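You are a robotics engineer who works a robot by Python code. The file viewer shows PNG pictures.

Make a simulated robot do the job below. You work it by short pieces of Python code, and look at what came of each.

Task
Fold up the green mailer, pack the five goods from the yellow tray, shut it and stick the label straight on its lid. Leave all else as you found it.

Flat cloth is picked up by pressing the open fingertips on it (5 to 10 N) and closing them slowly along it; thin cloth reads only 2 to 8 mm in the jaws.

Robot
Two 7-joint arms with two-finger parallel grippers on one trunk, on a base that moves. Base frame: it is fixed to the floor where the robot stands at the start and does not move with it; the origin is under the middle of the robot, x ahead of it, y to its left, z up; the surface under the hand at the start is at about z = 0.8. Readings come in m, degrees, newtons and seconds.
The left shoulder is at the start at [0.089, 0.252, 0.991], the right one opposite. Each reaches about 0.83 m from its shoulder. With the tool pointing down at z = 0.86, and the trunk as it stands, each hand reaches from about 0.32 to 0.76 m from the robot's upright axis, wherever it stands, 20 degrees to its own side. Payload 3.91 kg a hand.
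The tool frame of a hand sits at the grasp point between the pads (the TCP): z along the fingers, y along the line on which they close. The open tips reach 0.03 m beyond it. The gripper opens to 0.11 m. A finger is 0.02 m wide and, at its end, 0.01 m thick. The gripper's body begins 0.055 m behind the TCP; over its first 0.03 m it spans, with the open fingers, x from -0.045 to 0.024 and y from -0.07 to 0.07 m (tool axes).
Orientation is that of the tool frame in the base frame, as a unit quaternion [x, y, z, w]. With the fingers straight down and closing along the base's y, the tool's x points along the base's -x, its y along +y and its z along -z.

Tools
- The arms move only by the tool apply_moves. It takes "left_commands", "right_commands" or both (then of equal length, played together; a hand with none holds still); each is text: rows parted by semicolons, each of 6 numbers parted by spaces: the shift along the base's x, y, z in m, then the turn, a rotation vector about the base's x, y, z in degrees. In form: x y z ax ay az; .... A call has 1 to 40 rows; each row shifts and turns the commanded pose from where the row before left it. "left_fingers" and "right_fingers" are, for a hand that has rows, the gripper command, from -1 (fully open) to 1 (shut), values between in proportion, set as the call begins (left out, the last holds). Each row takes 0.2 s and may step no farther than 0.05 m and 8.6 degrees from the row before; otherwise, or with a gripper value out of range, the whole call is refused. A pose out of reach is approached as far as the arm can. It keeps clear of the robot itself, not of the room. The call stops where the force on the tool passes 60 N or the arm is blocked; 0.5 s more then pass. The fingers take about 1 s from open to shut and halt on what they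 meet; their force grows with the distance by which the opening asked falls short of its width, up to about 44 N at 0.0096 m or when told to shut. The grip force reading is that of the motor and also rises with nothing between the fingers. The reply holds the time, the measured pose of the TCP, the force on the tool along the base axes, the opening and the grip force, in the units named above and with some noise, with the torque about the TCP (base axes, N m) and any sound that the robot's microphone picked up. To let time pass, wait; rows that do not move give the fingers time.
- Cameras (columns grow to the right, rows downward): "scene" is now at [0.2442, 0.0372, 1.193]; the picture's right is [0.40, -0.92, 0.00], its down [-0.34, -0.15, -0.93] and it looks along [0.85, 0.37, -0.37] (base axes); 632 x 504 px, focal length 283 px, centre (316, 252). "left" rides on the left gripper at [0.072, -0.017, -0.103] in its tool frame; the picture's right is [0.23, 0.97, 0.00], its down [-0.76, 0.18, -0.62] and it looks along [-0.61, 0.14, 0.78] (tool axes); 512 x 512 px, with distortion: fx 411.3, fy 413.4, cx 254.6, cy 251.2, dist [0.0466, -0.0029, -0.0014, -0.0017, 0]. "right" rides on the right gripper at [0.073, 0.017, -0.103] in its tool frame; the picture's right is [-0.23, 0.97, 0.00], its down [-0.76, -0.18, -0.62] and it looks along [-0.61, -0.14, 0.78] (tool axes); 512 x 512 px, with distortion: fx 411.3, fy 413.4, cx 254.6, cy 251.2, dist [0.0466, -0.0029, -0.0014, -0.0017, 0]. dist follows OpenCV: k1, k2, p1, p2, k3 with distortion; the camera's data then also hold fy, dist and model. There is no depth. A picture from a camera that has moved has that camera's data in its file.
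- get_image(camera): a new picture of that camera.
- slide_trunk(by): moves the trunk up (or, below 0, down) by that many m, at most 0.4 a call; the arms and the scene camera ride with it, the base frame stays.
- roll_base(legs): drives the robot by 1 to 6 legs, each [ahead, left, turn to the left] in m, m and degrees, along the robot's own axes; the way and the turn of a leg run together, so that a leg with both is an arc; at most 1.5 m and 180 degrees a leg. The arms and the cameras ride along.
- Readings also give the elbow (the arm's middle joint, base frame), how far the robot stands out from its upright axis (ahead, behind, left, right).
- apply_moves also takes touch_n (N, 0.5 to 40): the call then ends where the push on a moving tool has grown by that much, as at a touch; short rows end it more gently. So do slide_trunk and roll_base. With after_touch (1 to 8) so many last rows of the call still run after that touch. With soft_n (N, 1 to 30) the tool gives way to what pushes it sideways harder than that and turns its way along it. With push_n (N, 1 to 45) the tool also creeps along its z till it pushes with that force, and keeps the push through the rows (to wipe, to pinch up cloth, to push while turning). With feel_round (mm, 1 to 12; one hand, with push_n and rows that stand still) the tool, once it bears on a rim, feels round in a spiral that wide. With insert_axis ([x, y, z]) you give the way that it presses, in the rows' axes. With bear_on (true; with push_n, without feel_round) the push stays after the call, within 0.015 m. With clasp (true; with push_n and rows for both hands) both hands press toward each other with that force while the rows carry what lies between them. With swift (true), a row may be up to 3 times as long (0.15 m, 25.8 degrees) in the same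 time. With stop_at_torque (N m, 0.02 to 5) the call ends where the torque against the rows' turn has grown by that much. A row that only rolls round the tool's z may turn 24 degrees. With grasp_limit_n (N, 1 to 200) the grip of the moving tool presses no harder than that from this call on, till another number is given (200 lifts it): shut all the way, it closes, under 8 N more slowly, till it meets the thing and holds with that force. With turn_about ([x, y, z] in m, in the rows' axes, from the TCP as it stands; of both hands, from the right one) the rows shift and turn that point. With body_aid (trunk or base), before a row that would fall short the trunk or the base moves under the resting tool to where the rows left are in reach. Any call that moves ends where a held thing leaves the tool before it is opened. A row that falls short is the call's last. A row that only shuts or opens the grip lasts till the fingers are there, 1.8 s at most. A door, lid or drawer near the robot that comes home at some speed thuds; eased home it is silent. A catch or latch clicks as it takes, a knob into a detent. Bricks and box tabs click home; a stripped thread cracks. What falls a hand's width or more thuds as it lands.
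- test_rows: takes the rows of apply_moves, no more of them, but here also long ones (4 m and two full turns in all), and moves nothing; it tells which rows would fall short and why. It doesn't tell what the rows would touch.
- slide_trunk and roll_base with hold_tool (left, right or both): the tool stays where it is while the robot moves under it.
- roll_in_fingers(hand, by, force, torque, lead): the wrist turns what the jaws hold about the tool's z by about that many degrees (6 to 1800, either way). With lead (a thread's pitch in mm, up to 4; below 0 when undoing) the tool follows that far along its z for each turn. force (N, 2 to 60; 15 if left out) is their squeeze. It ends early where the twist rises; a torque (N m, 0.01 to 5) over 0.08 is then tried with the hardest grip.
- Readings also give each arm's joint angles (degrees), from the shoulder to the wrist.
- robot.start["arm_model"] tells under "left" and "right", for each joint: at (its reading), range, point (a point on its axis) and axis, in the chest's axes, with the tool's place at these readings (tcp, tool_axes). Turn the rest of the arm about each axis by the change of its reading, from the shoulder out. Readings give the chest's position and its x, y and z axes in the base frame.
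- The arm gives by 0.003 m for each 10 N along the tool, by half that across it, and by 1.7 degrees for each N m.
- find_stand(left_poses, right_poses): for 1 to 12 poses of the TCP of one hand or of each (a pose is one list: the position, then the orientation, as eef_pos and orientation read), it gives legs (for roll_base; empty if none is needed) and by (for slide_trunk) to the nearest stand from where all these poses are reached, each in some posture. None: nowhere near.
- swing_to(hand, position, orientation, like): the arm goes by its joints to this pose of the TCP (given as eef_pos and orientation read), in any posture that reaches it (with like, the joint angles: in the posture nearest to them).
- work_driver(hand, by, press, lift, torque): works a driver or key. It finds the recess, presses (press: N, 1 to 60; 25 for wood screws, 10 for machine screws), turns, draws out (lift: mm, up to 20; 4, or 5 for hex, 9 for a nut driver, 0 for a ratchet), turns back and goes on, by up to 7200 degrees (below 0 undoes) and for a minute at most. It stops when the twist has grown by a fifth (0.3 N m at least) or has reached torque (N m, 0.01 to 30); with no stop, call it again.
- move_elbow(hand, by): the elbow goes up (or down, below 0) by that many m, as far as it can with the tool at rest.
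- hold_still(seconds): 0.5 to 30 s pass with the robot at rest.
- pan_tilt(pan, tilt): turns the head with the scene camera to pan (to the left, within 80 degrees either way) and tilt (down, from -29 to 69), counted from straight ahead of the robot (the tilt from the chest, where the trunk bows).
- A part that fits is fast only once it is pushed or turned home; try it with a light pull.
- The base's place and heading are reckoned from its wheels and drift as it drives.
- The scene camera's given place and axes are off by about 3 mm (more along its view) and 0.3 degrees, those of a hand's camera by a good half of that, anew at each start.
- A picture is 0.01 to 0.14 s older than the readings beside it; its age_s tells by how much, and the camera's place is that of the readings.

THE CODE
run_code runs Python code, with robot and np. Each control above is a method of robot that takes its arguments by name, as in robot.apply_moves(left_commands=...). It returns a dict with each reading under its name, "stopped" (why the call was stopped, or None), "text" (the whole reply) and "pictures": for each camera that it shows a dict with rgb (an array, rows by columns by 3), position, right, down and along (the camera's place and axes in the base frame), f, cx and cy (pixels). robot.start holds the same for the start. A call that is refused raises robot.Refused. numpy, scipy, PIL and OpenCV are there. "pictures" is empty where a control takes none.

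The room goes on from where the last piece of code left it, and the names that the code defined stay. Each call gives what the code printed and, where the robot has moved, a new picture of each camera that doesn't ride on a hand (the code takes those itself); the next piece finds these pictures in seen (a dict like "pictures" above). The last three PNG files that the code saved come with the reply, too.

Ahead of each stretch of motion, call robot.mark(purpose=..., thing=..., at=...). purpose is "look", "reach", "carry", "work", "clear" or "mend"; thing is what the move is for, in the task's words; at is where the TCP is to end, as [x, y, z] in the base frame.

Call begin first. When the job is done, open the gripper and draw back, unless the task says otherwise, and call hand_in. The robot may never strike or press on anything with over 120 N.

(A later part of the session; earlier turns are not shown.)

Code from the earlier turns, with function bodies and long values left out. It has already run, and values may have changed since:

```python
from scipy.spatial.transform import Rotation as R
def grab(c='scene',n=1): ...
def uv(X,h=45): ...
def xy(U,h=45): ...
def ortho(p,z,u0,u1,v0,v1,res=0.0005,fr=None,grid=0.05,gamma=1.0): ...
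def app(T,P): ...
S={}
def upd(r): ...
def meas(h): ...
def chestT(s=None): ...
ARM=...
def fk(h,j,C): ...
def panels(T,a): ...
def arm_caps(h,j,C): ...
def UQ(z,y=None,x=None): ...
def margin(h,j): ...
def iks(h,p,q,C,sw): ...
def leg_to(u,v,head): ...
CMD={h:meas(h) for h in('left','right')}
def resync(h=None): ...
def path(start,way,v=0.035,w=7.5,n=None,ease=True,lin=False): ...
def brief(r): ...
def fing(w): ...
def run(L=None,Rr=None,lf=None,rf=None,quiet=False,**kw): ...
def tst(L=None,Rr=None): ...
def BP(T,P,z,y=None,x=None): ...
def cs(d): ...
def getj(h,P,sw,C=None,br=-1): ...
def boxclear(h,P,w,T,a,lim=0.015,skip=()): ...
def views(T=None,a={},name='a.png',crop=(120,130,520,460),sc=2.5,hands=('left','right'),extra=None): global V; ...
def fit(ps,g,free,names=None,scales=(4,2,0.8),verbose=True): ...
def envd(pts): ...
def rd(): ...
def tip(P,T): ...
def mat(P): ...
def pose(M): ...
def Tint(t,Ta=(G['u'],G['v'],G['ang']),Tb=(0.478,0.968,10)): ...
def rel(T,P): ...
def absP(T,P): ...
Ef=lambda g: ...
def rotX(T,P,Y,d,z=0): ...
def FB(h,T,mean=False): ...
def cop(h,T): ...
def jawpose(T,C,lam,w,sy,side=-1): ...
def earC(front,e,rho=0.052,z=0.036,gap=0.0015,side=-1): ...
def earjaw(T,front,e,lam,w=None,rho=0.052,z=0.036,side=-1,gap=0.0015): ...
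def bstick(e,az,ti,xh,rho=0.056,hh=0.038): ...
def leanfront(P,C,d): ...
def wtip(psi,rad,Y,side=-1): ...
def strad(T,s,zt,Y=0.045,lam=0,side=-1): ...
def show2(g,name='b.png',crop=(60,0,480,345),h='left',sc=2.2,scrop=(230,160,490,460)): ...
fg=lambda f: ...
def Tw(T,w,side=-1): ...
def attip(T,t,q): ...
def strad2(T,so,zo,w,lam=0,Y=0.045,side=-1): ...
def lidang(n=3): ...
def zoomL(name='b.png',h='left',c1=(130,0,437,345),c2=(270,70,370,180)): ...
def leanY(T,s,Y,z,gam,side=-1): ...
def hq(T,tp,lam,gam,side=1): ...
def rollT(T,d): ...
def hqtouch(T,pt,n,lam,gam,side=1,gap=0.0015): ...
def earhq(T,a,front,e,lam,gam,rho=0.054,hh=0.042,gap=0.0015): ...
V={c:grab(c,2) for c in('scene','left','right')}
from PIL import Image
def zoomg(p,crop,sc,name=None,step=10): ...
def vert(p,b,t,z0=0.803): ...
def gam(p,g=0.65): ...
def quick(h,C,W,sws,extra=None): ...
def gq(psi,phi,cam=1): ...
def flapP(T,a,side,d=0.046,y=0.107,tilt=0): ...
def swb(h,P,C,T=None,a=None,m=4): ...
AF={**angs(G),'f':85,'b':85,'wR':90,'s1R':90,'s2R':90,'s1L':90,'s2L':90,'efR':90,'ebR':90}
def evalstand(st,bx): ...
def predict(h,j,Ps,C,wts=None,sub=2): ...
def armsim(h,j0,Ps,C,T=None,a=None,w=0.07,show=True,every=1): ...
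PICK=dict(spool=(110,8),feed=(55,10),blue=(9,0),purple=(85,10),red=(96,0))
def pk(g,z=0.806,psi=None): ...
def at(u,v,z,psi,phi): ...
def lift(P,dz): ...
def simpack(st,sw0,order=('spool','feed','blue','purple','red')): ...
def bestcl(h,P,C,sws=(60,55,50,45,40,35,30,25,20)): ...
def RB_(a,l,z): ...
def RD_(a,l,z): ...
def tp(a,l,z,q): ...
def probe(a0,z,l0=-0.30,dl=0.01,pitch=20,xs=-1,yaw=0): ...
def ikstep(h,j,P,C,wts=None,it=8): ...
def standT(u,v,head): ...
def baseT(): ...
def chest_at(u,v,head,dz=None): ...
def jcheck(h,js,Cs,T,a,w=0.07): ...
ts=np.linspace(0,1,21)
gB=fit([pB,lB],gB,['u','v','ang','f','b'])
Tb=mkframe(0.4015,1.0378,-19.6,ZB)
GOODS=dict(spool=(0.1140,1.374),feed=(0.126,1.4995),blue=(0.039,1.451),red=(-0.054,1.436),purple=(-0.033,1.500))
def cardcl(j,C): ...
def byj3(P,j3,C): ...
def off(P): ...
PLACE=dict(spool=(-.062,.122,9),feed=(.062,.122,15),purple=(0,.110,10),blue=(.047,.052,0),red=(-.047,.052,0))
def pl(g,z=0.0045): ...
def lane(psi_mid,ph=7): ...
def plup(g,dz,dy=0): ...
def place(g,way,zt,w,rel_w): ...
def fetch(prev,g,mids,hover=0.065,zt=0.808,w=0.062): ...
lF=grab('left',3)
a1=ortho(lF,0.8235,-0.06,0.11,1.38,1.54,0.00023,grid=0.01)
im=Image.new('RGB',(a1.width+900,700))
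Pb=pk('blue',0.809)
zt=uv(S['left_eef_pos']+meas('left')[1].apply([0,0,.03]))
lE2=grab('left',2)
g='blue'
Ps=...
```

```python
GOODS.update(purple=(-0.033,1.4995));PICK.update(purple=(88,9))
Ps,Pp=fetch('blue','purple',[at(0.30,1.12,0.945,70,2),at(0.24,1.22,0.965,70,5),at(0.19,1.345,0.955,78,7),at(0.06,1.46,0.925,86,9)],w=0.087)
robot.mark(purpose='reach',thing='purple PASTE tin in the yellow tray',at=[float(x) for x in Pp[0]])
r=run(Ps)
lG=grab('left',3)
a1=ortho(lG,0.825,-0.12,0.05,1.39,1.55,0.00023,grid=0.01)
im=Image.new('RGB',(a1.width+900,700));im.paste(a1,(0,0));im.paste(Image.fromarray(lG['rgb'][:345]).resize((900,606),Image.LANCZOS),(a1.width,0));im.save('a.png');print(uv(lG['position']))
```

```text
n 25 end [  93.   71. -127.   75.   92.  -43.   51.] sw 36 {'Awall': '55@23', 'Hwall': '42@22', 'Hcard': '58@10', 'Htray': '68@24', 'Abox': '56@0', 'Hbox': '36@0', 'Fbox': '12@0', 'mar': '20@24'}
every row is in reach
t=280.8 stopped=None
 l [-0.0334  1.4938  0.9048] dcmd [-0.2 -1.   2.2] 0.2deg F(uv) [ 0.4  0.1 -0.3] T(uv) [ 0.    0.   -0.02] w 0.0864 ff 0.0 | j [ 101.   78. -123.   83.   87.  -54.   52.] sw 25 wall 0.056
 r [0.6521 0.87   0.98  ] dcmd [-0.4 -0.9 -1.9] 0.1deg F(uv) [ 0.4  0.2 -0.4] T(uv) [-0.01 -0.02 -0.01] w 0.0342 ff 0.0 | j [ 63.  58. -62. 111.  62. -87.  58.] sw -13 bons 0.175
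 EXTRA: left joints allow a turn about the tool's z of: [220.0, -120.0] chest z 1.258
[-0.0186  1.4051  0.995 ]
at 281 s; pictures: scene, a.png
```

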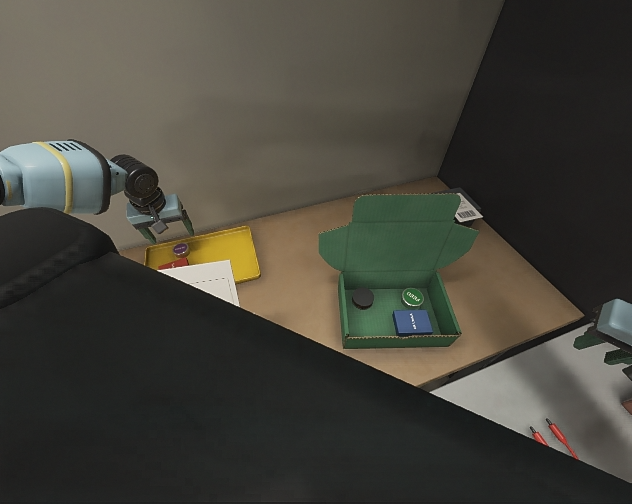

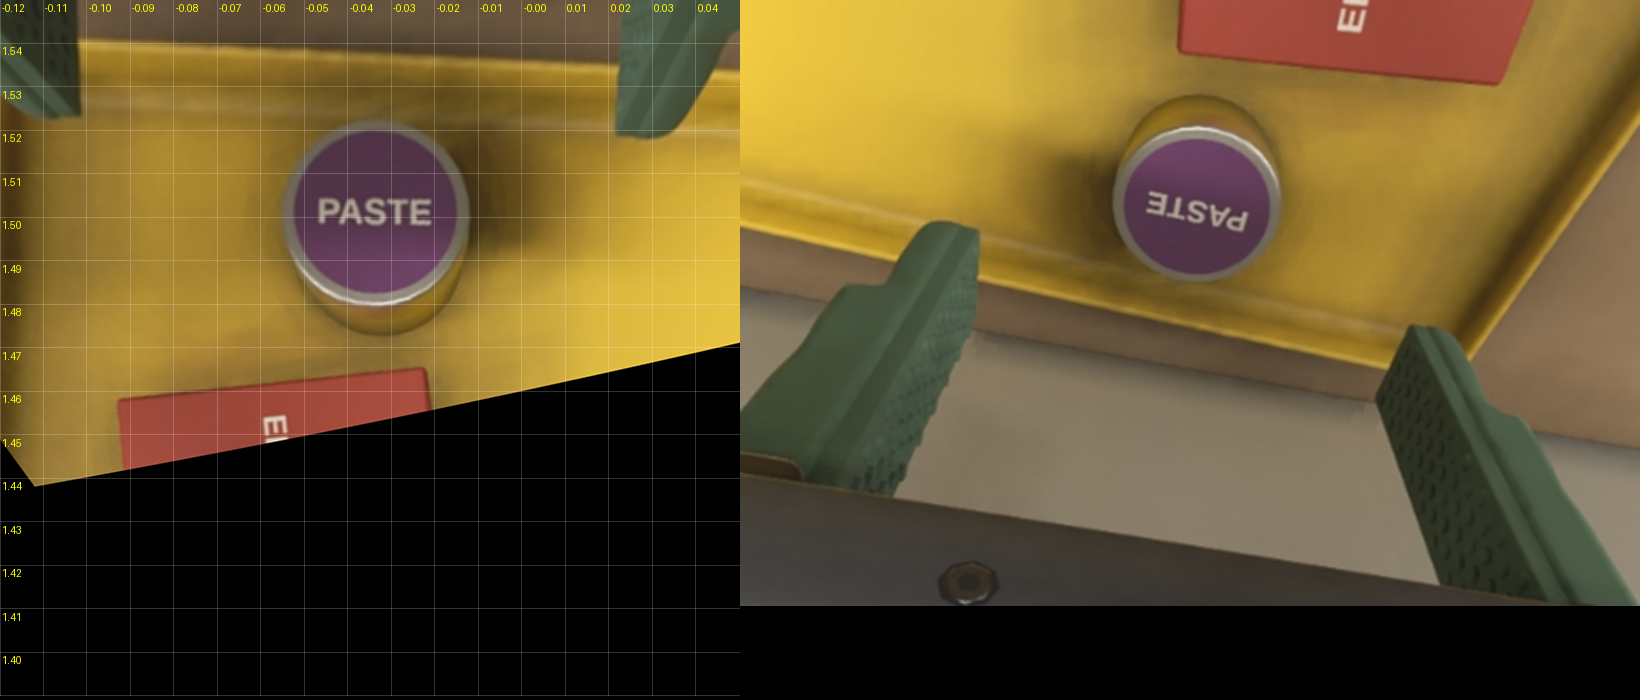

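```python
GOODS.update(purple=(-0.0345,1.5015),red=(-0.0565,1.437));Pp=pk('purple',0.8095)
r=run([lift(Pp,z) for z in(.052,.034,.017,.005,0)],lf=fing(0.055))
if np.abs(S['left_contact_force']).max()<4: r=run([Pp],lf=1,grasp_limit_n=20)
zt=uv(S['left_eef_pos']+meas('left')[1].apply([0,0,.03]));print(zt)
g='purple';PLACE.update(purple=(-0.0005,.113,9))
Ps=place(g,[lift(Pp,.04),at(0.06,1.46,0.915,86,9),at(0.19,1.345,0.955,78,9),at(0.24,1.22,0.965,70,9),at(0.30,1.13,0.945,70,9),plup(g,.10,0.015)],0.020,0.043,0.05)
assert 0.038<S['left_gripper_width']<0.046
robot.mark(purpose='carry',thing='purple PASTE tin into the green mailer',at=[float(x) for x in pl(g)[0]])
Ps=path(CMD['left'],[lift(Pp,.04),at(0.06,1.46,0.915,86,9),at(0.19,1.345,0.955,78,9),at(0.24,1.22,0.965,70,9),at(0.30,1.13,0.945,70,9),plup(g,.10,0.015),plup(g,.055,.004),plup(g,0.03)],v=0.044)
r=run(Ps);print(tip(meas('left'),Tb),FB('left',Tb))
lH=grab('left',2)
fr_=lambda P:app(Tb,P*[1,1,0]+[0,0,0.0215])
a1=ortho(lH,0.823,-0.12,0.12,0.0,0.17,0.0003,fr=fr_,grid=0.01)
im=Image.new('RGB',(a1.width+850,600));im.paste(a1,(0,0));im.paste(Image.fromarray(lH['rgb'][:345]).resize((850,573),Image.LANCZOS),(a1.width,0));im.save('a.png')
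```

```text
t=282.3 stopped=None
 l [-0.0344  1.4966  0.8413] dcmd [ 0.2 -0.2  2.2] 0.2deg F(uv) [ 0.4  0.6 -0.7] T(uv) [0.04 0.06 0.03] w 0.0657 ff 0.1 | j [  91.   71. -124.   75.   91.  -44.   50.] sw 34 wall 0.054
 r [0.6522 0.8701 0.9801] dcmd [-0.3 -0.8 -1.8] 0.1deg F(uv) [ 0.5 -0.5  0.2] T(uv) [ 0.   -0.01  0.03] w 0.0342 ff 0.1 | j [ 63.  58. -62. 111.  62. -87.  58.] sw -13 bons 0.175
 EXTRA: left joints allow a turn about the tool's z of: [220.0, -120.0] chest z 1.258
t=283.9 stopped=None
 l [-0.0347  1.4963  0.8415] dcmd [-0.1 -0.5  2.4] 0.2deg F(uv) [-0.2  0.2  0.9] T(uv) [0.01 0.01 0.01] w 0.0426 ff 17.1 | j [  91.   72. -123.   75.   91.  -44.   50.] sw 34 wall 0.054
 r [0.6521 0.87   0.98  ] dcmd [-0.4 -0.9 -1.9] 0.0deg F(uv) [-0.6 -0.2 -0.7] T(uv) [-0.04  0.04  0.02] w 0.0342 ff 0.1 | j [ 63.  58. -62. 111.  62. -87.  58.] sw -13 bons 0.175
 EXTRA: left joints allow a turn about the tool's z of: [220.0, -120.0] chest z 1.258
[-0.0345  1.501   0.8119]
  n 22 end [  87.    6. -113.   72.   76.  -65.  100.] sw 14 {'Awall': '53@0', 'Acard': '62@21', 'Hwall': '40@0', 'Hcard': '52@11', 'Abox': '34@21', 'Hbox': '23@21', 'Fbox': '37@21', 'mar': '23@12'}
every row is in reach
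t=288.8 stopped=None
 l [0.4397 1.1381 0.8653] dcmd [ 2.4 -1.9 -0.4] 0.3deg F(uv) [-0.   0.3  0.6] T(uv) [0.01 0.   0.  ] w 0.0424 ff 17.5 | j [  88.    6. -112.   73.   76.  -66.  100.] sw 13 card 0.067
 r [0.6521 0.8702 0.9803] dcmd [-0.4 -0.8 -1.6] 0.1deg F(uv) [-1.  -0.6  0.9] T(uv) [ 0.04 -0.01  0.01] w 0.0342 ff 0.1 | j [ 63.  58. -61. 111.  62. -87.  58.] sw -13 bons 0.175
 EXTRA: left joints allow a turn about the tool's z of: [270.0, -70.0] chest z 1.258
[0.0024 0.1119 0.034 ] (array([-0.1,  0.3,  0.6]), array([0.01, 0.  , 0.  ]))
at 289 s; pictures: scene, a.png
```

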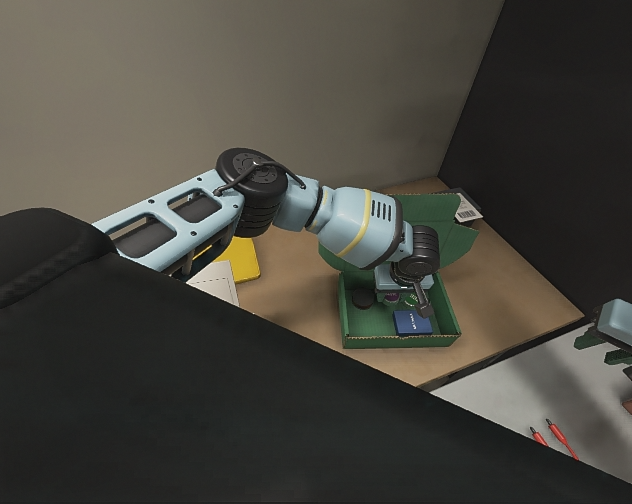

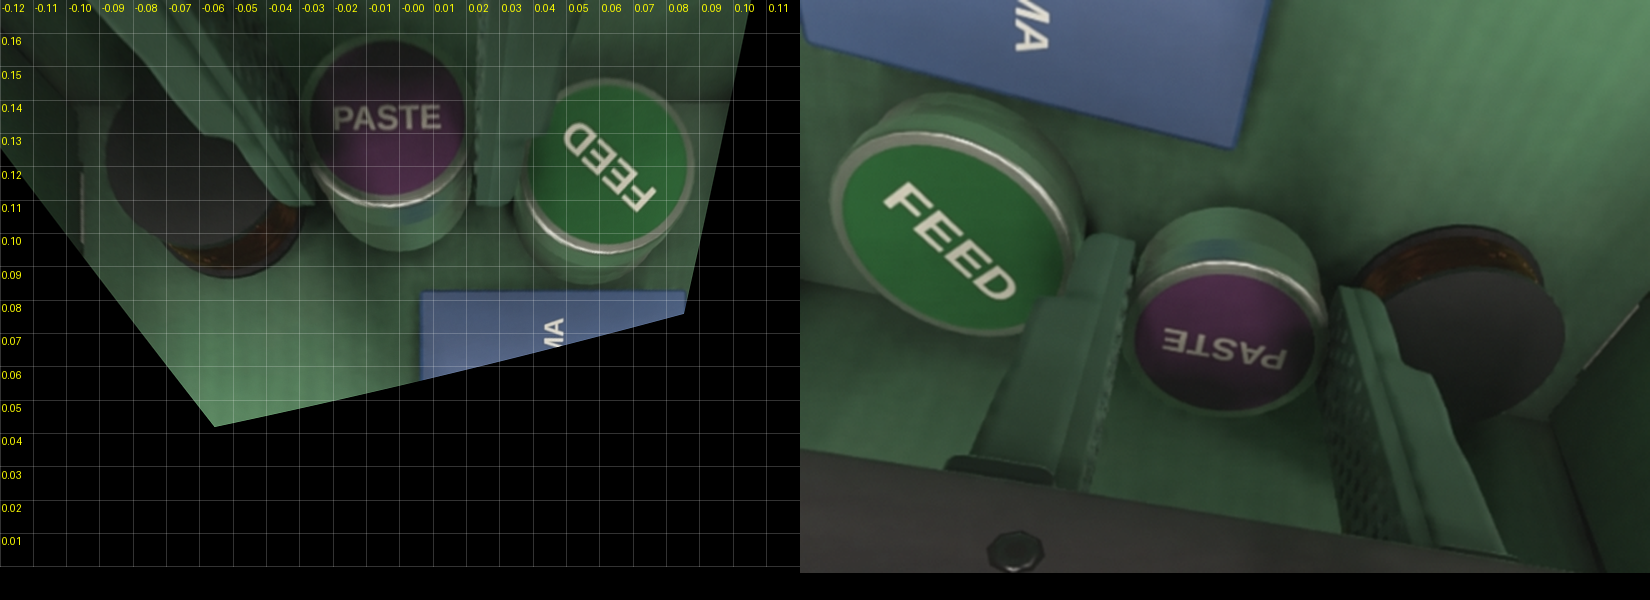

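```python
PLACE.update(purple=(-0.0015,.114,9))
r=run(path(CMD['left'],[pl(g,0.0098)],n=3));print(tip(meas('left'),Tb),FB('left',Tb))
assert tip(meas('left'),Tb)[2]<0.013 and np.abs(S['left_contact_force']).max()<8
robot.mark(purpose='clear',thing='purple PASTE tin',at=[float(x) for x in plup(g,.09)[0]])
r=run([CMD['left']],lf=fing(0.0485),quiet=True);print('opened',S['left_gripper_width'])
PICK.update(red=(96,-3))
Ps,Pr=fetch('purple','red',[at(0.30,1.13,0.945,70,7),at(0.24,1.22,0.965,70,5),at(0.185,1.335,0.955,80,2),at(0.04,1.42,0.925,92,-1)],w=0.05,zt=0.807)
robot.mark(purpose='reach',thing='red ELM SEED box in the yellow tray',at=[float(x) for x in Pr[0]])
r=run(Ps)
lG=grab('left',3)
a1=ortho(lG,0.818,-0.14,0.03,1.36,1.52,0.00023,grid=0.01)
im=Image.new('RGB',(a1.width+900,700));im.paste(a1,(0,0));im.paste(Image.fromarray(lG['rgb'][:345]).resize((900,606),Image.LANCZOS),(a1.width,0));im.save('a.png');print(uv(lG['position']))
```

```text
t=289.9 stopped=None
 l [0.4374 1.1404 0.8415] dcmd [ 0.7 -0.9  0.5] 0.2deg F(uv) [-0.4 -0.1 -0.2] T(uv) [-0.01  0.01 -0.01] w 0.0424 ff 17.6 | j [  86.    5. -113.   71.   75.  -65.   99.] sw 13 card 0.053
 r [0.6522 0.8701 0.98  ] dcmd [-0.3 -0.8 -1.9] 0.1deg F(uv) [-0.1  0.8  0.2] T(uv) [ 0.01  0.03 -0.01] w 0.0342 ff 0.1 | j [ 63.  58. -61. 111.  62. -87.  58.] sw -13 bons 0.175
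 EXTRA: left joints allow a turn about the tool's z of: [270.0, -70.0] chest z 1.258
[-0.0006  0.1133  0.0103] (array([-0.3, -0.2, -0.2]), array([-0.01,  0.  , -0.01]))
opened 0.0485
  n 23 end [  90.   76. -122.   80.   99.  -51.   52.] sw 33 {'Acard': '60@22', 'Hcard': '58@9', 'Htray': '70@22', 'Abox': '34@0', 'Hbox': '24@0', 'Fbox': '36@9', 'mar': '25@7'}
every row is in reach
t=295.1 stopped=None
 l [-0.0551  1.4376  0.9024] dcmd [ 1.6 -0.9  0.4] 0.2deg F(uv) [ 0.6 -0.8 -0.6] T(uv) [ 0.   -0.03  0.02] w 0.0485 ff 0.1 | j [  96.   83. -116.   88.   94.  -63.   55.] sw 22 wall 0.073
 r [0.6521 0.87   0.9801] dcmd [-0.4 -0.9 -1.8] 0.1deg F(uv) [-0.1 -0.6  0.2] T(uv) [-0.04  0.01  0.03] w 0.0342 ff 0.1 | j [ 63.  58. -62. 111.  62. -87.  58.] sw -13 bons 0.176
 EXTRA: left joints allow a turn about the tool's z of: [220.0, -110.0] chest z 1.260
[-0.0301  1.3731  1.0107]
at 295 s; pictures: scene, a.png
```

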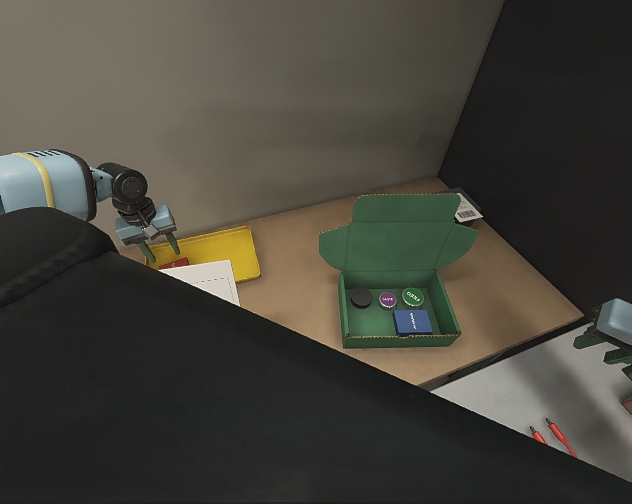

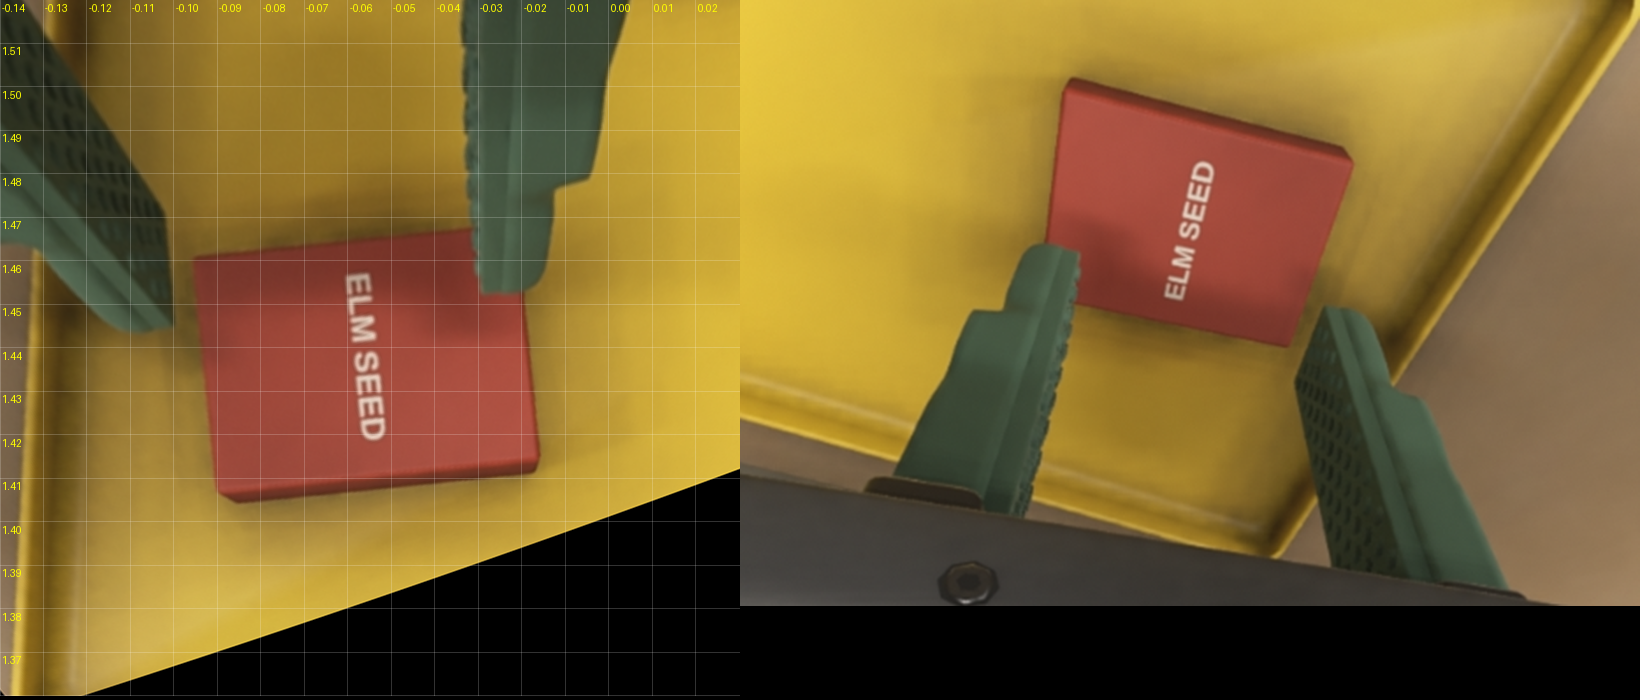

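```python
GOODS.update(red=(-0.057,1.438));Pr=pk('red',0.807)
r=run([lift(Pr,z) for z in(.057,.046,.032,.017,.006,0)],lf=fing(0.087))
assert np.abs(S['left_contact_force']).max()<4
r=run([Pr],lf=1,grasp_limit_n=16)
zt=uv(S['left_eef_pos']+meas('left')[1].apply([0,0,.03]));print(zt)
assert 0.070<S['left_gripper_width']<0.078
g='red';PLACE.update(red=(-.0495,.055,-1))
Ps=place(g,[lift(Pr,.04),at(0.04,1.42,0.915,92,-3),at(0.185,1.335,0.955,80,-2),at(0.24,1.22,0.965,70,-1),at(0.305,1.13,0.94,70,-1),plup(g,.095,0)],zt[2]-0.8035+0.0015,0.075,0.082)
robot.mark(purpose='carry',thing='red ELM SEED box into the green mailer',at=[float(x) for x in Ps[-1][0]])
r=run(Ps);print(tip(meas('left'),Tb),FB('left',Tb))
views(Tb,AF,'a.png',crop=(280,150,520,380),sc=3.5,hands=('left',))
```

```text
t=296.7 stopped=None
 l [-0.0572  1.4383  0.8368] dcmd [-0.  -1.2 -0.2] 0.2deg F(uv) [-0.2 -0.2 -0.1] T(uv) [-0.04 -0.03 -0.02] w 0.0867 ff 0.1 | j [  92.   77. -124.   81.   98.  -52.   53.] sw 33 card 0.060
 r [0.6522 0.8701 0.9801] dcmd [-0.3 -0.8 -1.8] 0.1deg F(uv) [-0.4 -0.1  0.4] T(uv) [-0.02  0.02  0.  ] w 0.0342 ff 0.1 | j [ 64.  58. -61. 111.  62. -88.  58.] sw -13 bons 0.175
 EXTRA: left joints allow a turn about the tool's z of: [220.0, -120.0] chest z 1.256
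t=298.4 stopped=None
 l [-0.0569  1.4384  0.8369] dcmd [ 0.3 -1.2 -0.1] 0.2deg F(uv) [-0.4  0.3  0.3] T(uv) [ 0.04 -0.01 -0.02] w 0.0731 ff 12.9 | j [  92.   77. -124.   81.   98.  -52.   53.] sw 33 card 0.060
 r [0.6521 0.87   0.98  ] dcmd [-0.4 -0.9 -1.9] 0.1deg F(uv) [0.3 0.1 0.1] T(uv) [ 0.01 -0.01  0.01] w 0.0342 ff 0.1 | j [ 64.  58. -61. 111.  62. -88.  58.] sw -13 bons 0.175
 EXTRA: left joints allow a turn about the tool's z of: [220.0, -120.0] chest z 1.256
[-0.0567  1.4369  0.8069]
  n 20 end [  88.   13. -116.   86.   81.  -61.  103.] sw 15 {'Acard': '54@19', 'Hwall': '70@0', 'Hcard': '66@11', 'Abox': '49@19', 'Hbox': '16@19', 'Fbox': '13@19', 'mar': '24@0'}
every row is in reach
t=302.9 stopped=None
 l [0.3715 1.1065 0.8366] dcmd [-2.  -0.2  0.1] 0.2deg F(uv) [-0.   0.4  3.3] T(uv) [-0.03  0.14 -0.01] w 0.0731 ff 13.0 | j [  87.   13. -114.   86.   80.  -62.  103.] sw 13 card 0.050
 r [0.6521 0.87   0.9802] dcmd [-0.4 -0.9 -1.7] 0.1deg F(uv) [ 0.8  0.4 -0.1] T(uv) [0. 0. 0.] w 0.0342 ff 0.1 | j [ 63.  58. -62. 111.  62. -87.  58.] sw -13 bons 0.176
 EXTRA: left joints allow a turn about the tool's z of: [270.0, -70.0] chest z 1.258
[-0.0512  0.0541  0.005 ] (array([-0.1,  0.4,  3.3]), array([-0.07,  0.12, -0.01]))
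at 303 s; pictures: scene, a.png
```

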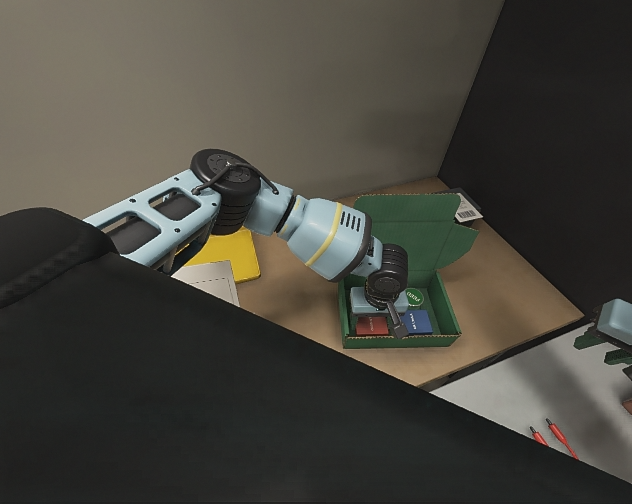

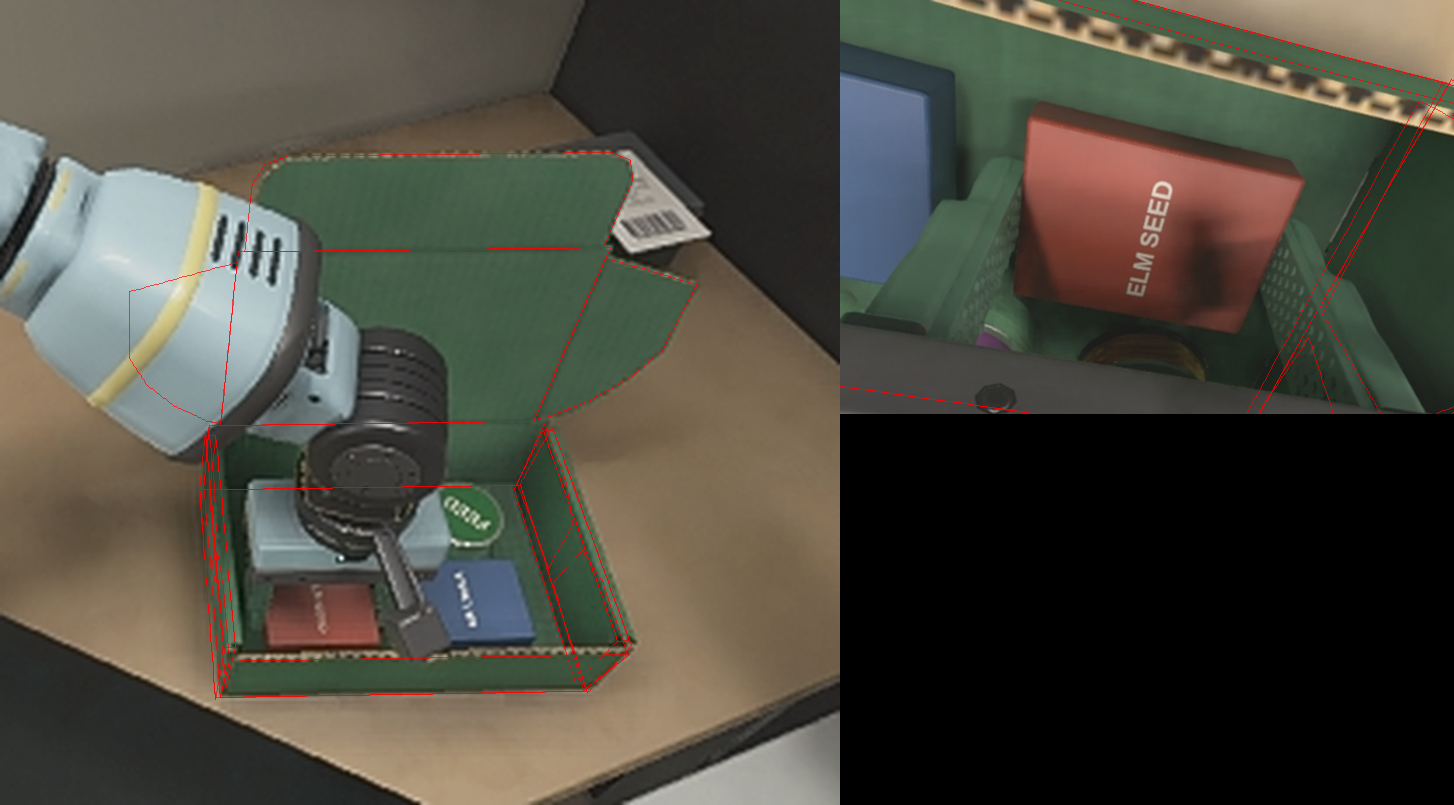

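```python
def flapP(T,a,side,d=0.050,y=0.110,tilt=3):
    D=panels(T,a)['dR' if side>0 else 'dL'][0];c,s=cs(tilt);z=np.array([-side*s,-c,0]);x=np.array([side*c,-s,0])
    return BP(D,np.array([side*d,y,0])-0.03*z,z,x=x)
def tuckP(T,a,X=0.088,t=0.040,n=0):
    K=panels(T,a)['tuck'][0];z=np.array([-1.,0,0]);return BP(K,np.array([X,t,n])-0.03*z,z,x=[0,-1,0])
def labP(dl,back=0,z=0.872):
    f=np.array([*cs(85-dl),0]);return (xy(np.array([0.778,1.290,z])-(0.03+back)*f),UQ(f,x=[-f[1],f[0],0]))
def labplace(dl):
    f=np.array([*cs(90-dl),0]);return BP(Tb,np.array([0,0.04,0.088])-0.03*f,f,x=[-f[1],f[0],0])
def A_f(d=0,l=0,t=0,**k): return {**AF,'dL':d,'dR':d,'l':l,'t':t,**k}
KEY={'left':[(flapP(Tb,A_f(d,l),-1),A_f(d,l)) for d,l in((0,0),(95,0),(95,30),(95,62))],
     'right':[(flapP(Tb,A_f(d,l),1),A_f(d,l)) for d,l in((0,0),(95,0),(95,30),(95,62))]+[(tuckP(Tb,A_f(90,l,t)),A_f(90,l,t)) for l,t in((62,0),(62,100),(76,100))]+[(labP(10),A_f(90,95,90)),(labplace(10),A_f(90,95,90))]}
def swb2(h,P,C,T,a):
    s='';lo,hi=ARM[h]['rng'].T
    for sw in range(-70,61,10):
        so=[j for j in iks(h,*P,C,sw) if margin(h,j)>4 and j[1]<90 and j[5]<0]
        if not so: s+='.'
        else:
            j=so[0];cc,rr=arm_caps(h,j,C);d={k:(v-rr)[:-1].min() if k=='wood' else (v-rr).min() for k,v in envd(cc).items()};k=min(d,key=d.get)
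            x=np.abs((j-(lo+hi)/2)/((hi-lo)/2));s+=k[0] if d[k]<0.03 else ('#' if x.max()<0.8 else str(x.argmax()+1))
        if sw in(0,-10): s+='|'
    return s
for st in((0.16,0.66,25,0),(0.16,0.68,15,0),(0.16,0.66,25,None)):
    C2=chest_at(*st);print(st)
    L_=[swb2('left',P,C2,Tb,a_) for P,a_ in KEY['left']];R_=[swb2('right',P,C2,Tb,a_) for P,a_ in KEY['right']]
    for i,x in enumerate(R_): print('  ',(L_[i] if i<4 else ' '*16),'  ',x)
```

```text
(0.16, 0.66, 25, 0)
   ...6666|6|##333.    ....666|6|##33..
   ....666|6|###333    .....66|6|##33..
   ...6666|#|##3333    ...666#|#|#333..
   ww66666|6|63333.    kkk4444|4|433...
                       kk#55bb|.|..7...
                       kk##55b|.|...3..
                       kkkkk55|.|...5..
                       5..55##|#|###33.
                       .......|.|......
(0.16, 0.68, 15, 0)
   ....cc6|#|##333.    ...6666|6|##333.
   .....c6|6|##333.    .....66|6|##333.
   .....cc|6|##3333    ..666##|#|##333.
   wwccc..|c|c633..    kkk####|#|#33...
                       kk#555b|.|...3..
                       kk#5555|.|..53..
                       kkkkk55|.|...5..
                       .......|.|......
                       ......7|.|......
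(0.16, 0.66, 25, None)
   .......|.|......    6666666|#|##333.
   666666#|#|##333.    ...6666|#|##333.
   66666##|#|##333.    6666###|#|#333..
   #######|#|3333..    #######|#|#33...
                       6777775|.|...7..
                       66##555|.|...53.
                       66##555|.|...53.
                       .......|.|......
                       ....777|6|6.....
at 303 s; pictures: none, as the robot has not moved
```

```python
def flip(P): return (P[0],P[1]*R.from_euler('z',180,degrees=True))
def lst(h,P,C,sws=(-40,-20,0,20),tag=''):
    print(tag,' | '.join('%d:'%sw+';'.join(str(j.round(0).astype(int).tolist()) for j in iks(h,*P,C,sw) if j[1]<90) for sw in sws))
C2=chest_at(0.16,0.66,25,0)
np.set_printoptions(linewidth=250)
for P,a_ in KEY['right'][:4]: lst('right',P,C2,(-10,10),'flap')
for i in(4,5,6):
    lst('right',KEY['right'][i][0],C2,(-30,-10,10),'tuck');lst('right',flip(KEY['right'][i][0]),C2,(-30,-10,10),'  flip')
for dl in(0,15):
    lst('right',labP(dl),C2,(-30,-10,10),'lab');lst('right',labplace(dl),C2,(-30,-10,10),'  place')
for P,a_ in KEY['left'][:4]: lst('left',P,C2,(0,20),'Lflap')
```

```text
flap -10:[106, 30, -78, 61, -93, 99, 120];[106, 30, -78, 61, 87, -99, -60] | 10:[118, 30, -102, 61, -76, 89, 119];[118, 30, -102, 61, 104, -89, -61]
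flap -10:[105, 33, -78, 82, -95, 100, -127];[105, 33, -78, 82, 85, -100, 53] | 10:[120, 33, -102, 82, -80, 86, -128];[120, 33, -102, 82, 100, -86, 52]
flap -10:[92, 49, -76, 122, -127, 87, -105];[92, 49, -76, 122, 53, -87, 75] | 10:[118, 48, -107, 122, -120, 72, -94];[118, 48, -107, 122, 60, -72, 86]
flap -10:[68, 53, -85, 133, -9, -79, 93] | 10:[96, 50, -116, 133, -5, -82, 112]
tuck -30:[38, 48, -24, 97, -41, 70, 37];[38, 48, -24, 97, 139, -70, -143] | -10:[53, 60, -49, 97, -22, 62, 22];[53, 60, -49, 97, 158, -62, -158] | 10:[82, 65, -90, 97, 0, 59, 5]
  flip -30:[38, 48, -24, 97, -41, 70, -143];[38, 48, -24, 97, 139, -70, 37] | -10:[53, 60, -49, 97, -22, 62, -158];[53, 60, -49, 97, 158, -62, 22] | 10:
tuck -30:[41, 44, -29, 85, -41, 74, -72];[41, 44, -29, 85, 139, -74, 108] | -10:[54, 54, -54, 85, -22, 66, -84];[54, 54, -54, 85, 158, -66, 96] | 10:[76, 58, -88, 85, -2, 63, -99]
  flip -30:[41, 44, -29, 85, -41, 74, 108];[41, 44, -29, 85, 139, -74, -72] | -10:[54, 54, -54, 85, -22, 66, 96];[54, 54, -54, 85, 158, -66, -84] | 10:[76, 58, -88, 85, -2, 63, 81]
tuck -30:[39, 42, -30, 81, -42, 76, -90];[39, 42, -30, 81, 138, -76, 90] | -10:[51, 51, -54, 81, -23, 68, -102];[51, 51, -54, 81, 157, -68, 78] | 10:[71, 55, -86, 81, -3, 65, -116]
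  flip -30:[39, 42, -30, 81, -42, 76, 90];[39, 42, -30, 81, 138, -76, -90] | -10:[51, 51, -54, 81, -23, 68, 78];[51, 51, -54, 81, 157, -68, -102] | 10:[71, 55, -86, 81, -3, 65, 64]
lab -30: | -10: | 10:
  place -30:[55, 32, -89, 115, 124, 85, 5] | -10:[73, 29, -110, 115, 134, 99, 16];[73, 29, -110, 115, -46, -99, -164] | 10:[89, 21, -129, 115, 148, 110, 30];[89, 21, -129, 115, -32, -110, -150]
lab -30:[70, 23, -51, 32, 63, 21, 81];[70, 23, -51, 32, -117, -21, -99] | -10:[75, 25, -72, 32, 86, 27, 77];[75, 25, -72, 32, -94, -27, -103] | 10:[81, 26, -94, 32, 104, 33, 78];[81, 26, -94, 32, -76, -33, -102]
  place -30:[60, 21, -95, 108, 129, 106, 6] | -10: | 10:
Lflap 0:[112, 7, -90, 50, -84, 93, 134];[112, 7, -90, 50, 96, -93, -46] | 20:[120, 6, -109, 50, -66, 84, 132];[120, 6, -109, 50, 114, -84, -48]
Lflap 0:[112, 6, -89, 65, -88, 93, -116];[112, 6, -89, 65, 92, -93, 64] | 20:[122, 4, -107, 65, -71, 82, -118];[122, 4, -107, 65, 109, -82, 62]
Lflap 0:[107, 16, -93, 106, -123, 88, -83];[107, 16, -93, 106, 57, -88, 97] | 20:[122, 13, -110, 106, -113, 73, -75];[122, 13, -110, 106, 67, -73, 105]
Lflap 0:[94, 12, -111, 116, 9, -100, 117] | 20:[109, 4, -124, 116, -159, 96, -46];[109, 4, -124, 116, 21, -96, 134]
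at 303 s; pictures: none, as the robot has not moved
```

```python
def flapseq():
    seq=[(d,0) for d in np.arange(7.5,76,7.5)]+[(82,1),(88,3),(93,7),(96,13)]+[(96,l) for l in np.arange(20,62.1,7)]
    return seq
for st in((0.16,0.66,25,0),(0.16,0.67,21,0),(0.16,0.65,18,0),(0.16,0.68,25,0)):
    C2=chest_at(*st);print(st)
    for h,sd,sw in(('left',-1,12),('right',1,8)):
        j0=getj(h,flapP(Tb,A_f(),sd),sw,C2);Ps=[flapP(Tb,A_f(d,l),sd) for d,l in flapseq()]
        js,wo=armsim(h,j0,Ps,C2,w=0.003);print('     start',j0.round(0),'j6 min',min(j[5] for j in js).round(0),'wrist ahead',(np.linalg.inv(standT(*st[:3]))@np.r_[fk(h,js[-1],C2)[2][5],1]).round(3))
for d,l in flapseq()[::3]+[flapseq()[-1]]:
    a_=A_f(d,l);print(d,l,boxclear('right',flapP(Tb,a_,1),0.003,Tb,a_,0.016,('dR',)),boxclear('left',flapP(Tb,a_,-1),0.003,Tb,a_,0.016,('dL',)))
```

```text
(0.16, 0.66, 25, 0)
  n 21 end [ 122.   -7. -137.  115.   32.  -87.  152.] sw 42 {'Hwood': '70@20', 'mar': '10@20'}
     start [ 117.    7. -101.   50.  107.  -87.  -47.] j6 min -87.0 wrist ahead [0.291 0.005 1.003 1.   ]
  n 21 end [ 103.   47. -124.  133.   -4.  -82.  119.] sw 16 {'Hgrey': '68@20', 'mar': '10@19'}
     start [116.  31. -99.  61. 102. -90. -60.] j6 min -89.0 wrist ahead [ 0.293 -0.202  1.003  1.   ]
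(0.16, 0.67, 21, 0)
  n 21 end [ 122.   -5. -137.  119.   33.  -91.  155.] sw 41 {'Hwood': '70@20', 'mar': '10@20'}
     start [ 118.   15. -102.   62.  107.  -86.  -41.] j6 min -91.0 wrist ahead [0.281 0.021 1.003 1.   ]
  n 21 end [ 103.   43. -124.  132.   -3.  -81.  118.] sw 15 {'Hgrey': '68@20', 'mar': '11@19'}
     start [116.  25. -99.  58. 102. -90. -62.] j6 min -89.0 wrist ahead [ 0.297 -0.185  1.003  1.   ]
(0.16, 0.65, 18, 0)
  n 21 end [ 120.    1. -137.  120.   30.  -92.  153.] sw 39 {'Hwood': '70@20', 'mar': '10@20'}
     start [ 118.   19. -102.   61.  107.  -86.  -42.] j6 min -92.0 wrist ahead [0.298 0.045 1.003 1.   ]
  n 21 end [ 104.   38. -122.  126.    0.  -77.  117.] sw 15 {'Hgrey': '68@20', 'mar': '17@19'}
     start [114.  13. -98.  40. 102. -92. -70.] j6 min -91.0 wrist ahead [ 0.324 -0.161  1.003  1.   ]
(0.16, 0.68, 25, 0)
  n 21 end [ 123.  -11. -137.  117.   35.  -89.  155.] sw 43 {'Hwood': '70@20', 'mar': '10@20'}
     start [ 117.    9. -101.   58.  107.  -86.  -42.] j6 min -89.0 wrist ahead [ 0.273 -0.002  1.003  1.   ]
  n 21 end [ 102.   49. -125.  136.   -6.  -84.  119.] sw 15 {'Hgrey': '68@20', 'mar': '6@19'}
     start [ 117.   35. -100.   68.  102.  -89.  -57.] j6 min -88.0 wrist ahead [ 0.274 -0.209  1.003  1.   ]
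7.5 0 ['body-tuck 13'] ['body-tuck 13']
30.0 0 ['body-tuck 13'] ['body-tuck 13']
52.5 0 ['body-tuck 12'] ['body-tuck 12']
75.0 0 ['body-tuck 11'] ['body-tuck 11']
93 7 ['body-tuck 6'] ['body-tuck 6']
96 27.0 ['body-tuck 3'] ['body-tuck 3']
96 48.0 ['body-tuck 3'] ['body-tuck 3']
96 62.0 ['body-tuck 3', 'fm-efR 10', 'fm-wR 10', 'fp-sR 15', 'fm-sR 8', 'fp-iR 15', 'fm-iR 8'] ['body-tuck 3', 'fp-efL 10', 'fp-wL 10', 'fp-sL 8', 'fm-sL 15', 'fp-iL 8', 'fm-iL 15']
at 303 s; pictures: none, as the robot has not moved
```

```python
def swb2(h,P,C,T,a,br=-1):
    s='';lo,hi=ARM[h]['rng'].T
    for sw in range(-70,61,10):
        so=[j for j in iks(h,*P,C,sw) if margin(h,j)>4 and j[1]<90 and j[5]*br>0]
        if not so: s+='.'
        else:
            j=so[0];cc,rr=arm_caps(h,j,C);d={k:(v-rr)[:-1].min() if k=='wood' else (v-rr).min() for k,v in envd(cc).items()};k=min(d,key=d.get)
            x=np.abs((j-(lo+hi)/2)/((hi-lo)/2));s+=k[0] if d[k]<0.03 else ('#' if x.max()<0.8 else str(x.argmax()+1))
        if sw in(0,-10): s+='|'
    return s
for st in((0.16,0.655,20,0),(0.16,0.665,24,0),(0.16,0.70,22,None),(0.16,0.665,24,-0.08),(0.16,0.70,22,-0.05)):
    C2=chest_at(*st);print(st)
    L_=[swb2('left',P,C2,Tb,a_) for P,a_ in KEY['left']];R_=[swb2('right',P,C2,Tb,a_,-1 if i<4 else 1) for i,(P,a_) in enumerate(KEY['right'][:7])]
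    for i,x in enumerate(R_): print('  ',(L_[i] if i<4 else ' '*16),'  ',x)
    for dl in(0,10,20): print('   label',dl,swb2('right',labP(dl),C2,Tb,AF,1),swb2('right',labplace(dl),C2,Tb,AF,1))
```

```text
(0.16, 0.655, 20, 0)
   ....666|6|##333.    ...6666|6|##333.
   ....666|6|##333.    .....66|6|##333.
   ....cc6|#|##3333    ..666##|#|##33..
   ww66ccc|c|66333.    kkk####|#|#33...
                       kk####b|b|b#33..
                       kk####b|b|bb33..
                       kkkkk##|b|bb33..
   label 0 .......|.|...... kkkkkk5|6|65....
   label 10 .......|.|...... kkkkk66|.|......
   label 20 .......|.|...... kkkkk..|.|......
(0.16, 0.665, 24, 0)
   ...6666|6|##333.    ....666|6|##33..
   ....666|6|###333    .....66|6|##33..
   ....c66|#|##3333    ...666#|#|#333..
   ww666cc|6|63333.    kkk4444|4|433...
                       kk###bb|b|b#3...
                       kk####b|b|bb33..
                       kkkkk##|b|bbb3..
   label 0 .......|.|...... kkkkkk6|6|6.....
   label 10 #######|#|###33. kkkkk6.|.|......
   label 20 #######|#|##533. kkkk...|.|......
(0.16, 0.7, 22, None)
   .66666#|#|##333.    ..66666|#|##333.
   ...6666|#|##333.    ....666|#|##33..
   666666#|#|##3333    6666###|#|#333..
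   ###6666|6|6333..    #######|#|#33...
                       66#####|#|##33..
                       66#####|#|###33.
                       kk#####|#|###33.
   label 0 .......|.|...... kkkk###|6|63....
   label 10 .......|.|...... kkkk666|6|......
   label 20 .......|.|...... kkk666.|.|......
(0.16, 0.665, 24, -0.08)
   .....c6|6|6##33.    ......6|6|6#33..
   ......6|6|6##333    ......6|6|6#333.
   .....cc|6|###111    ....bb6|#|#111..
   www....|c|c66377    .......|.|......
                       kkkkbbb|b|bb....
                       kkkkkbb|b|bbb...
                       kkkkkkb|b|bbb...
   label 0 ...www#|#|##333. gkkkkkk|.|......
   label 10 kkkwww#|#|##33.. gkkkk..|.|......
   label 20 kkkkww5|5|5555.. gkk....|.|......
(0.16, 0.7, 22, -0.05)
   .....cc|6|##333.    .....66|6|##33..
   .....cc|6|###333    ......6|6|##333.
   ......c|c|###311    ....bb4|4|4333..
   wwc....|.|c6677.    .......|.|......
                       kkkk#bb|b|bb3...
                       kkkk#bb|b|bbb...
                       kkkkkkb|b|bbbb..
   label 0 ..www##|#|##333. kkkkkk6|.|......
   label 10 k.www##|#|##333. kkkkk..|.|......
   label 20 kkwww##|#|5553.. kkk....|.|......
at 303 s; pictures: none, as the robot has not moved
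```

```python
ST2=(0.16,0.70,22);C=chestT()
LU=path(CMD['left'],[hq(Tb,(-.0495,.055,0.06),0,0),hq(Tb,(-.045,.055,0.11),0,0),hq(Tb,(-.03,.055,0.19),0,0)],v=0.045)
jl=armsim('left',S['left_joint angles'],LU,C,Tb,AF,w=0.081)[0][-1]
u0,v0=uv(baseT()[:3,3])[:2];h0=S['robot x, y, heading'][2]
Cs=[chest_at(u0+(ST2[0]-u0)*t,v0+(ST2[1]-v0)*t,h0+(ST2[2]-h0)*t) for t in ts]
jcheck('left',[jl]*21,Cs,Tb,AF,0.081);jcheck('right',[np.array(S['right_joint angles'])]*21,Cs,Tb,AF);print(leg_to(*ST2))
print(uv(fk('left',jl,Cs[-1])[0]),uv(fk('right',np.array(S['right_joint angles']),Cs[-1])[0]))
```

```text
n 7 end [ 104.   16. -104.   96.   94.  -77.  105.] sw 13 {'Acard': '60@0', 'Abox': '51@0', 'Hbox': '33@0', 'Fbox': '10@0', 'mar': '33@0'}
left {'Hbox': '78@8'}
right {}
[-0.04083622511670554, -0.09186210585914883, 22.8]
[0.3012 1.0989 1.0172] [0.629  0.9873 0.9761]
at 303 s; pictures: none, as the robot has not moved
```

```python
robot.mark(purpose='clear',thing='red ELM SEED box',at=[float(x) for x in LU[-1][0]])
r=run([CMD['left']],lf=fing(0.080),quiet=True);print(S['left_gripper_width']);assert S['left_gripper_width']>0.077
r=run(LU)
pP=grab('scene',4);lP=grab('left',2)
im=Image.new('RGB',(1660,760));im.paste(Image.fromarray(pP['rgb']).crop((120,170,500,380)).resize((950,525),Image.LANCZOS),(0,0));im.paste(Image.fromarray(lP['rgb']).resize((700,700),Image.LANCZOS),(955,0));im.save('a.png')
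```

```text
0.0804
t=305.3 stopped=None
 l [0.3922 1.0981 1.0258] dcmd [ 0.5 -1.5  4.2] 0.3deg F(uv) [-0.1 -0.2 -0.6] T(uv) [-0.01 -0.01 -0.01] w 0.0804 ff 0.1 | j [ 105.   15. -104.   96.   95.  -77.  105.] sw 13 card 0.150
 r [0.6522 0.8701 0.9799] dcmd [-0.3 -0.8 -2. ] 0.0deg F(uv) [-0.1 -0.1  0. ] T(uv) [0.02 0.01 0.02] w 0.0342 ff 0.0 | j [ 64.  58. -61. 111.  62. -88.  58.] sw -13 bons 0.176
 EXTRA: left joints allow a turn about the tool's z of: [270.0, -70.0] chest z 1.258
at 305 s; pictures: scene, a.png
```

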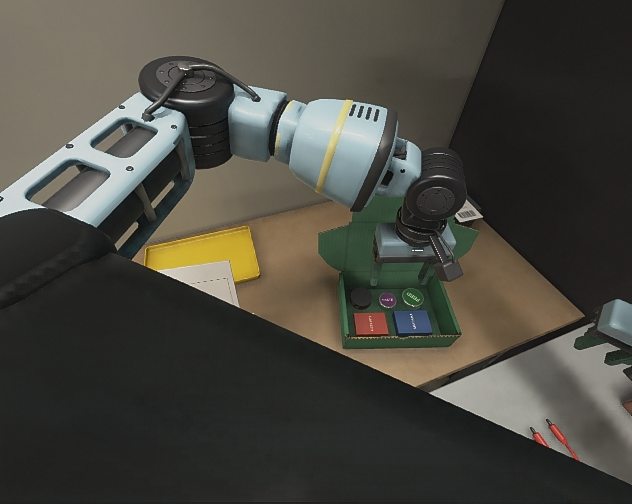

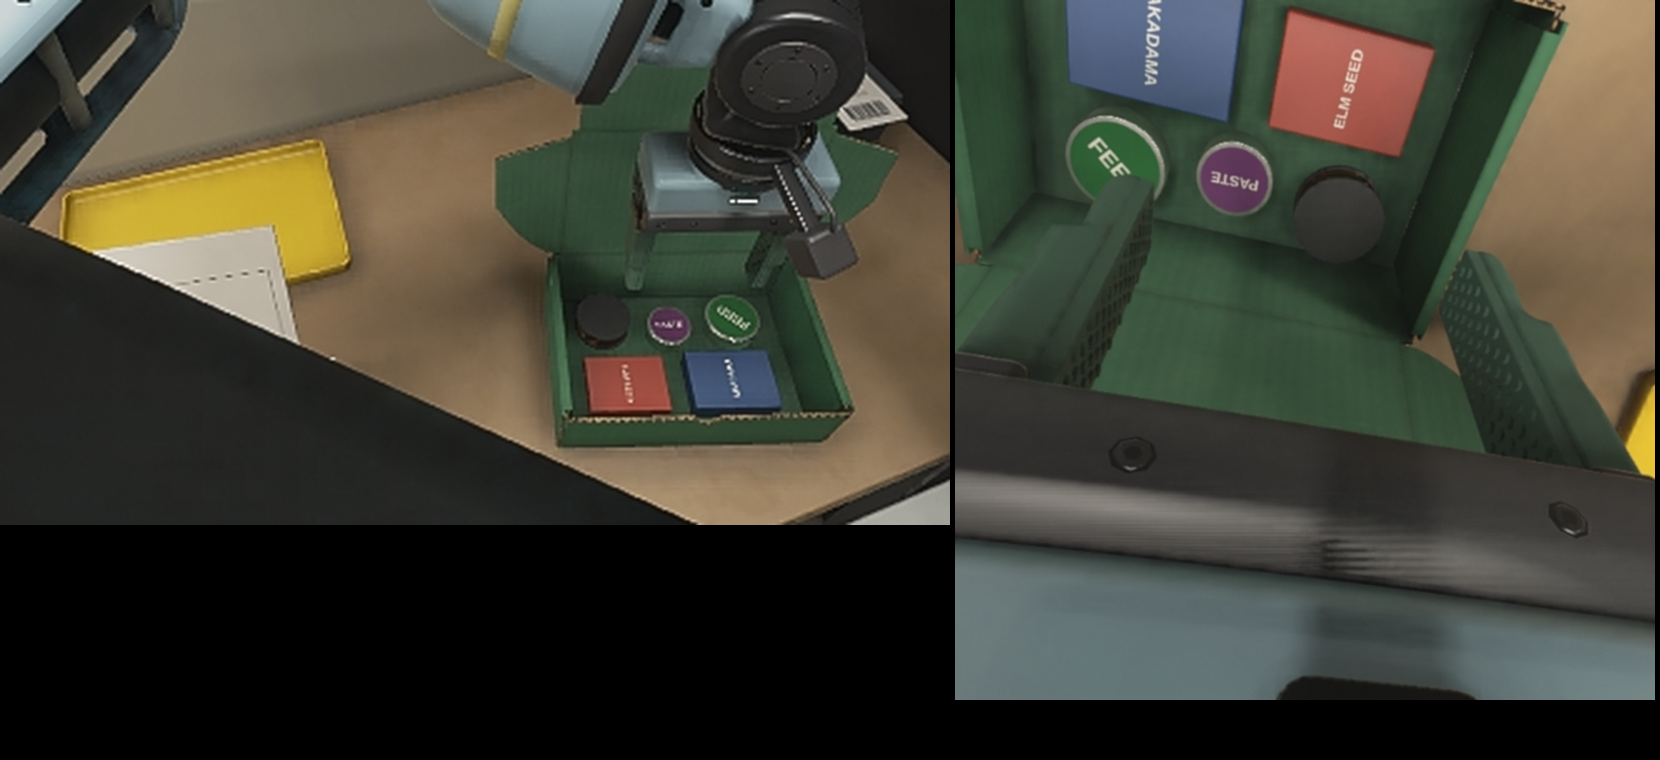

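```python
robot.mark(purpose='reach',thing='side flaps of the green mailer lid',at=[float(x) for x in flapP(Tb,A_f(),-1)[0]])
r=upd(robot.roll_base(legs=[leg_to(*ST2)]));resync();brief(r)
print(uv(baseT()[:3,3]),S['robot x, y, heading'])
r=upd(robot.pan_tilt(pan=-8,tilt=46))
views(Tb,AF,'a.png',crop=(130,130,500,420),sc=2.7)
g2=fit([V['scene']],{**gB,'u':0.4015,'v':1.0378,'ang':-19.6},['u','v','ang','f','b'])
```

```text
t=307.3 stopped=None
 l [0.3022 1.1    1.0251] dcmd [0. 0. 0.] 0.0deg F(uv) [-0.8 -0.1 -0.7] T(uv) [-0.03 -0.03 -0.02] w 0.0804 ff 0.0 | j [ 105.   15. -104.   96.   95.  -77.  105.] sw 13 card 0.143
 r [0.6285 0.9925 0.9817] dcmd [0. 0. 0.] 0.0deg F(uv) [-0.   0.8  0.5] T(uv) [0.02 0.01 0.02] w 0.0342 ff 0.1 | j [ 64.  58. -61. 111.  62. -88.  58.] sw -13 wall 0.102 chest z 1.257
[0.1662 0.7002 0.    ] [0.6126, 0.3776, 22.8]
{'u': 0.4042, 'v': 1.0372, 'ang': -19.1, 'f': 84.8, 'b': 85.5} med 0.35 inl 0.74 616
at 309 s; pictures: scene, a.png
```

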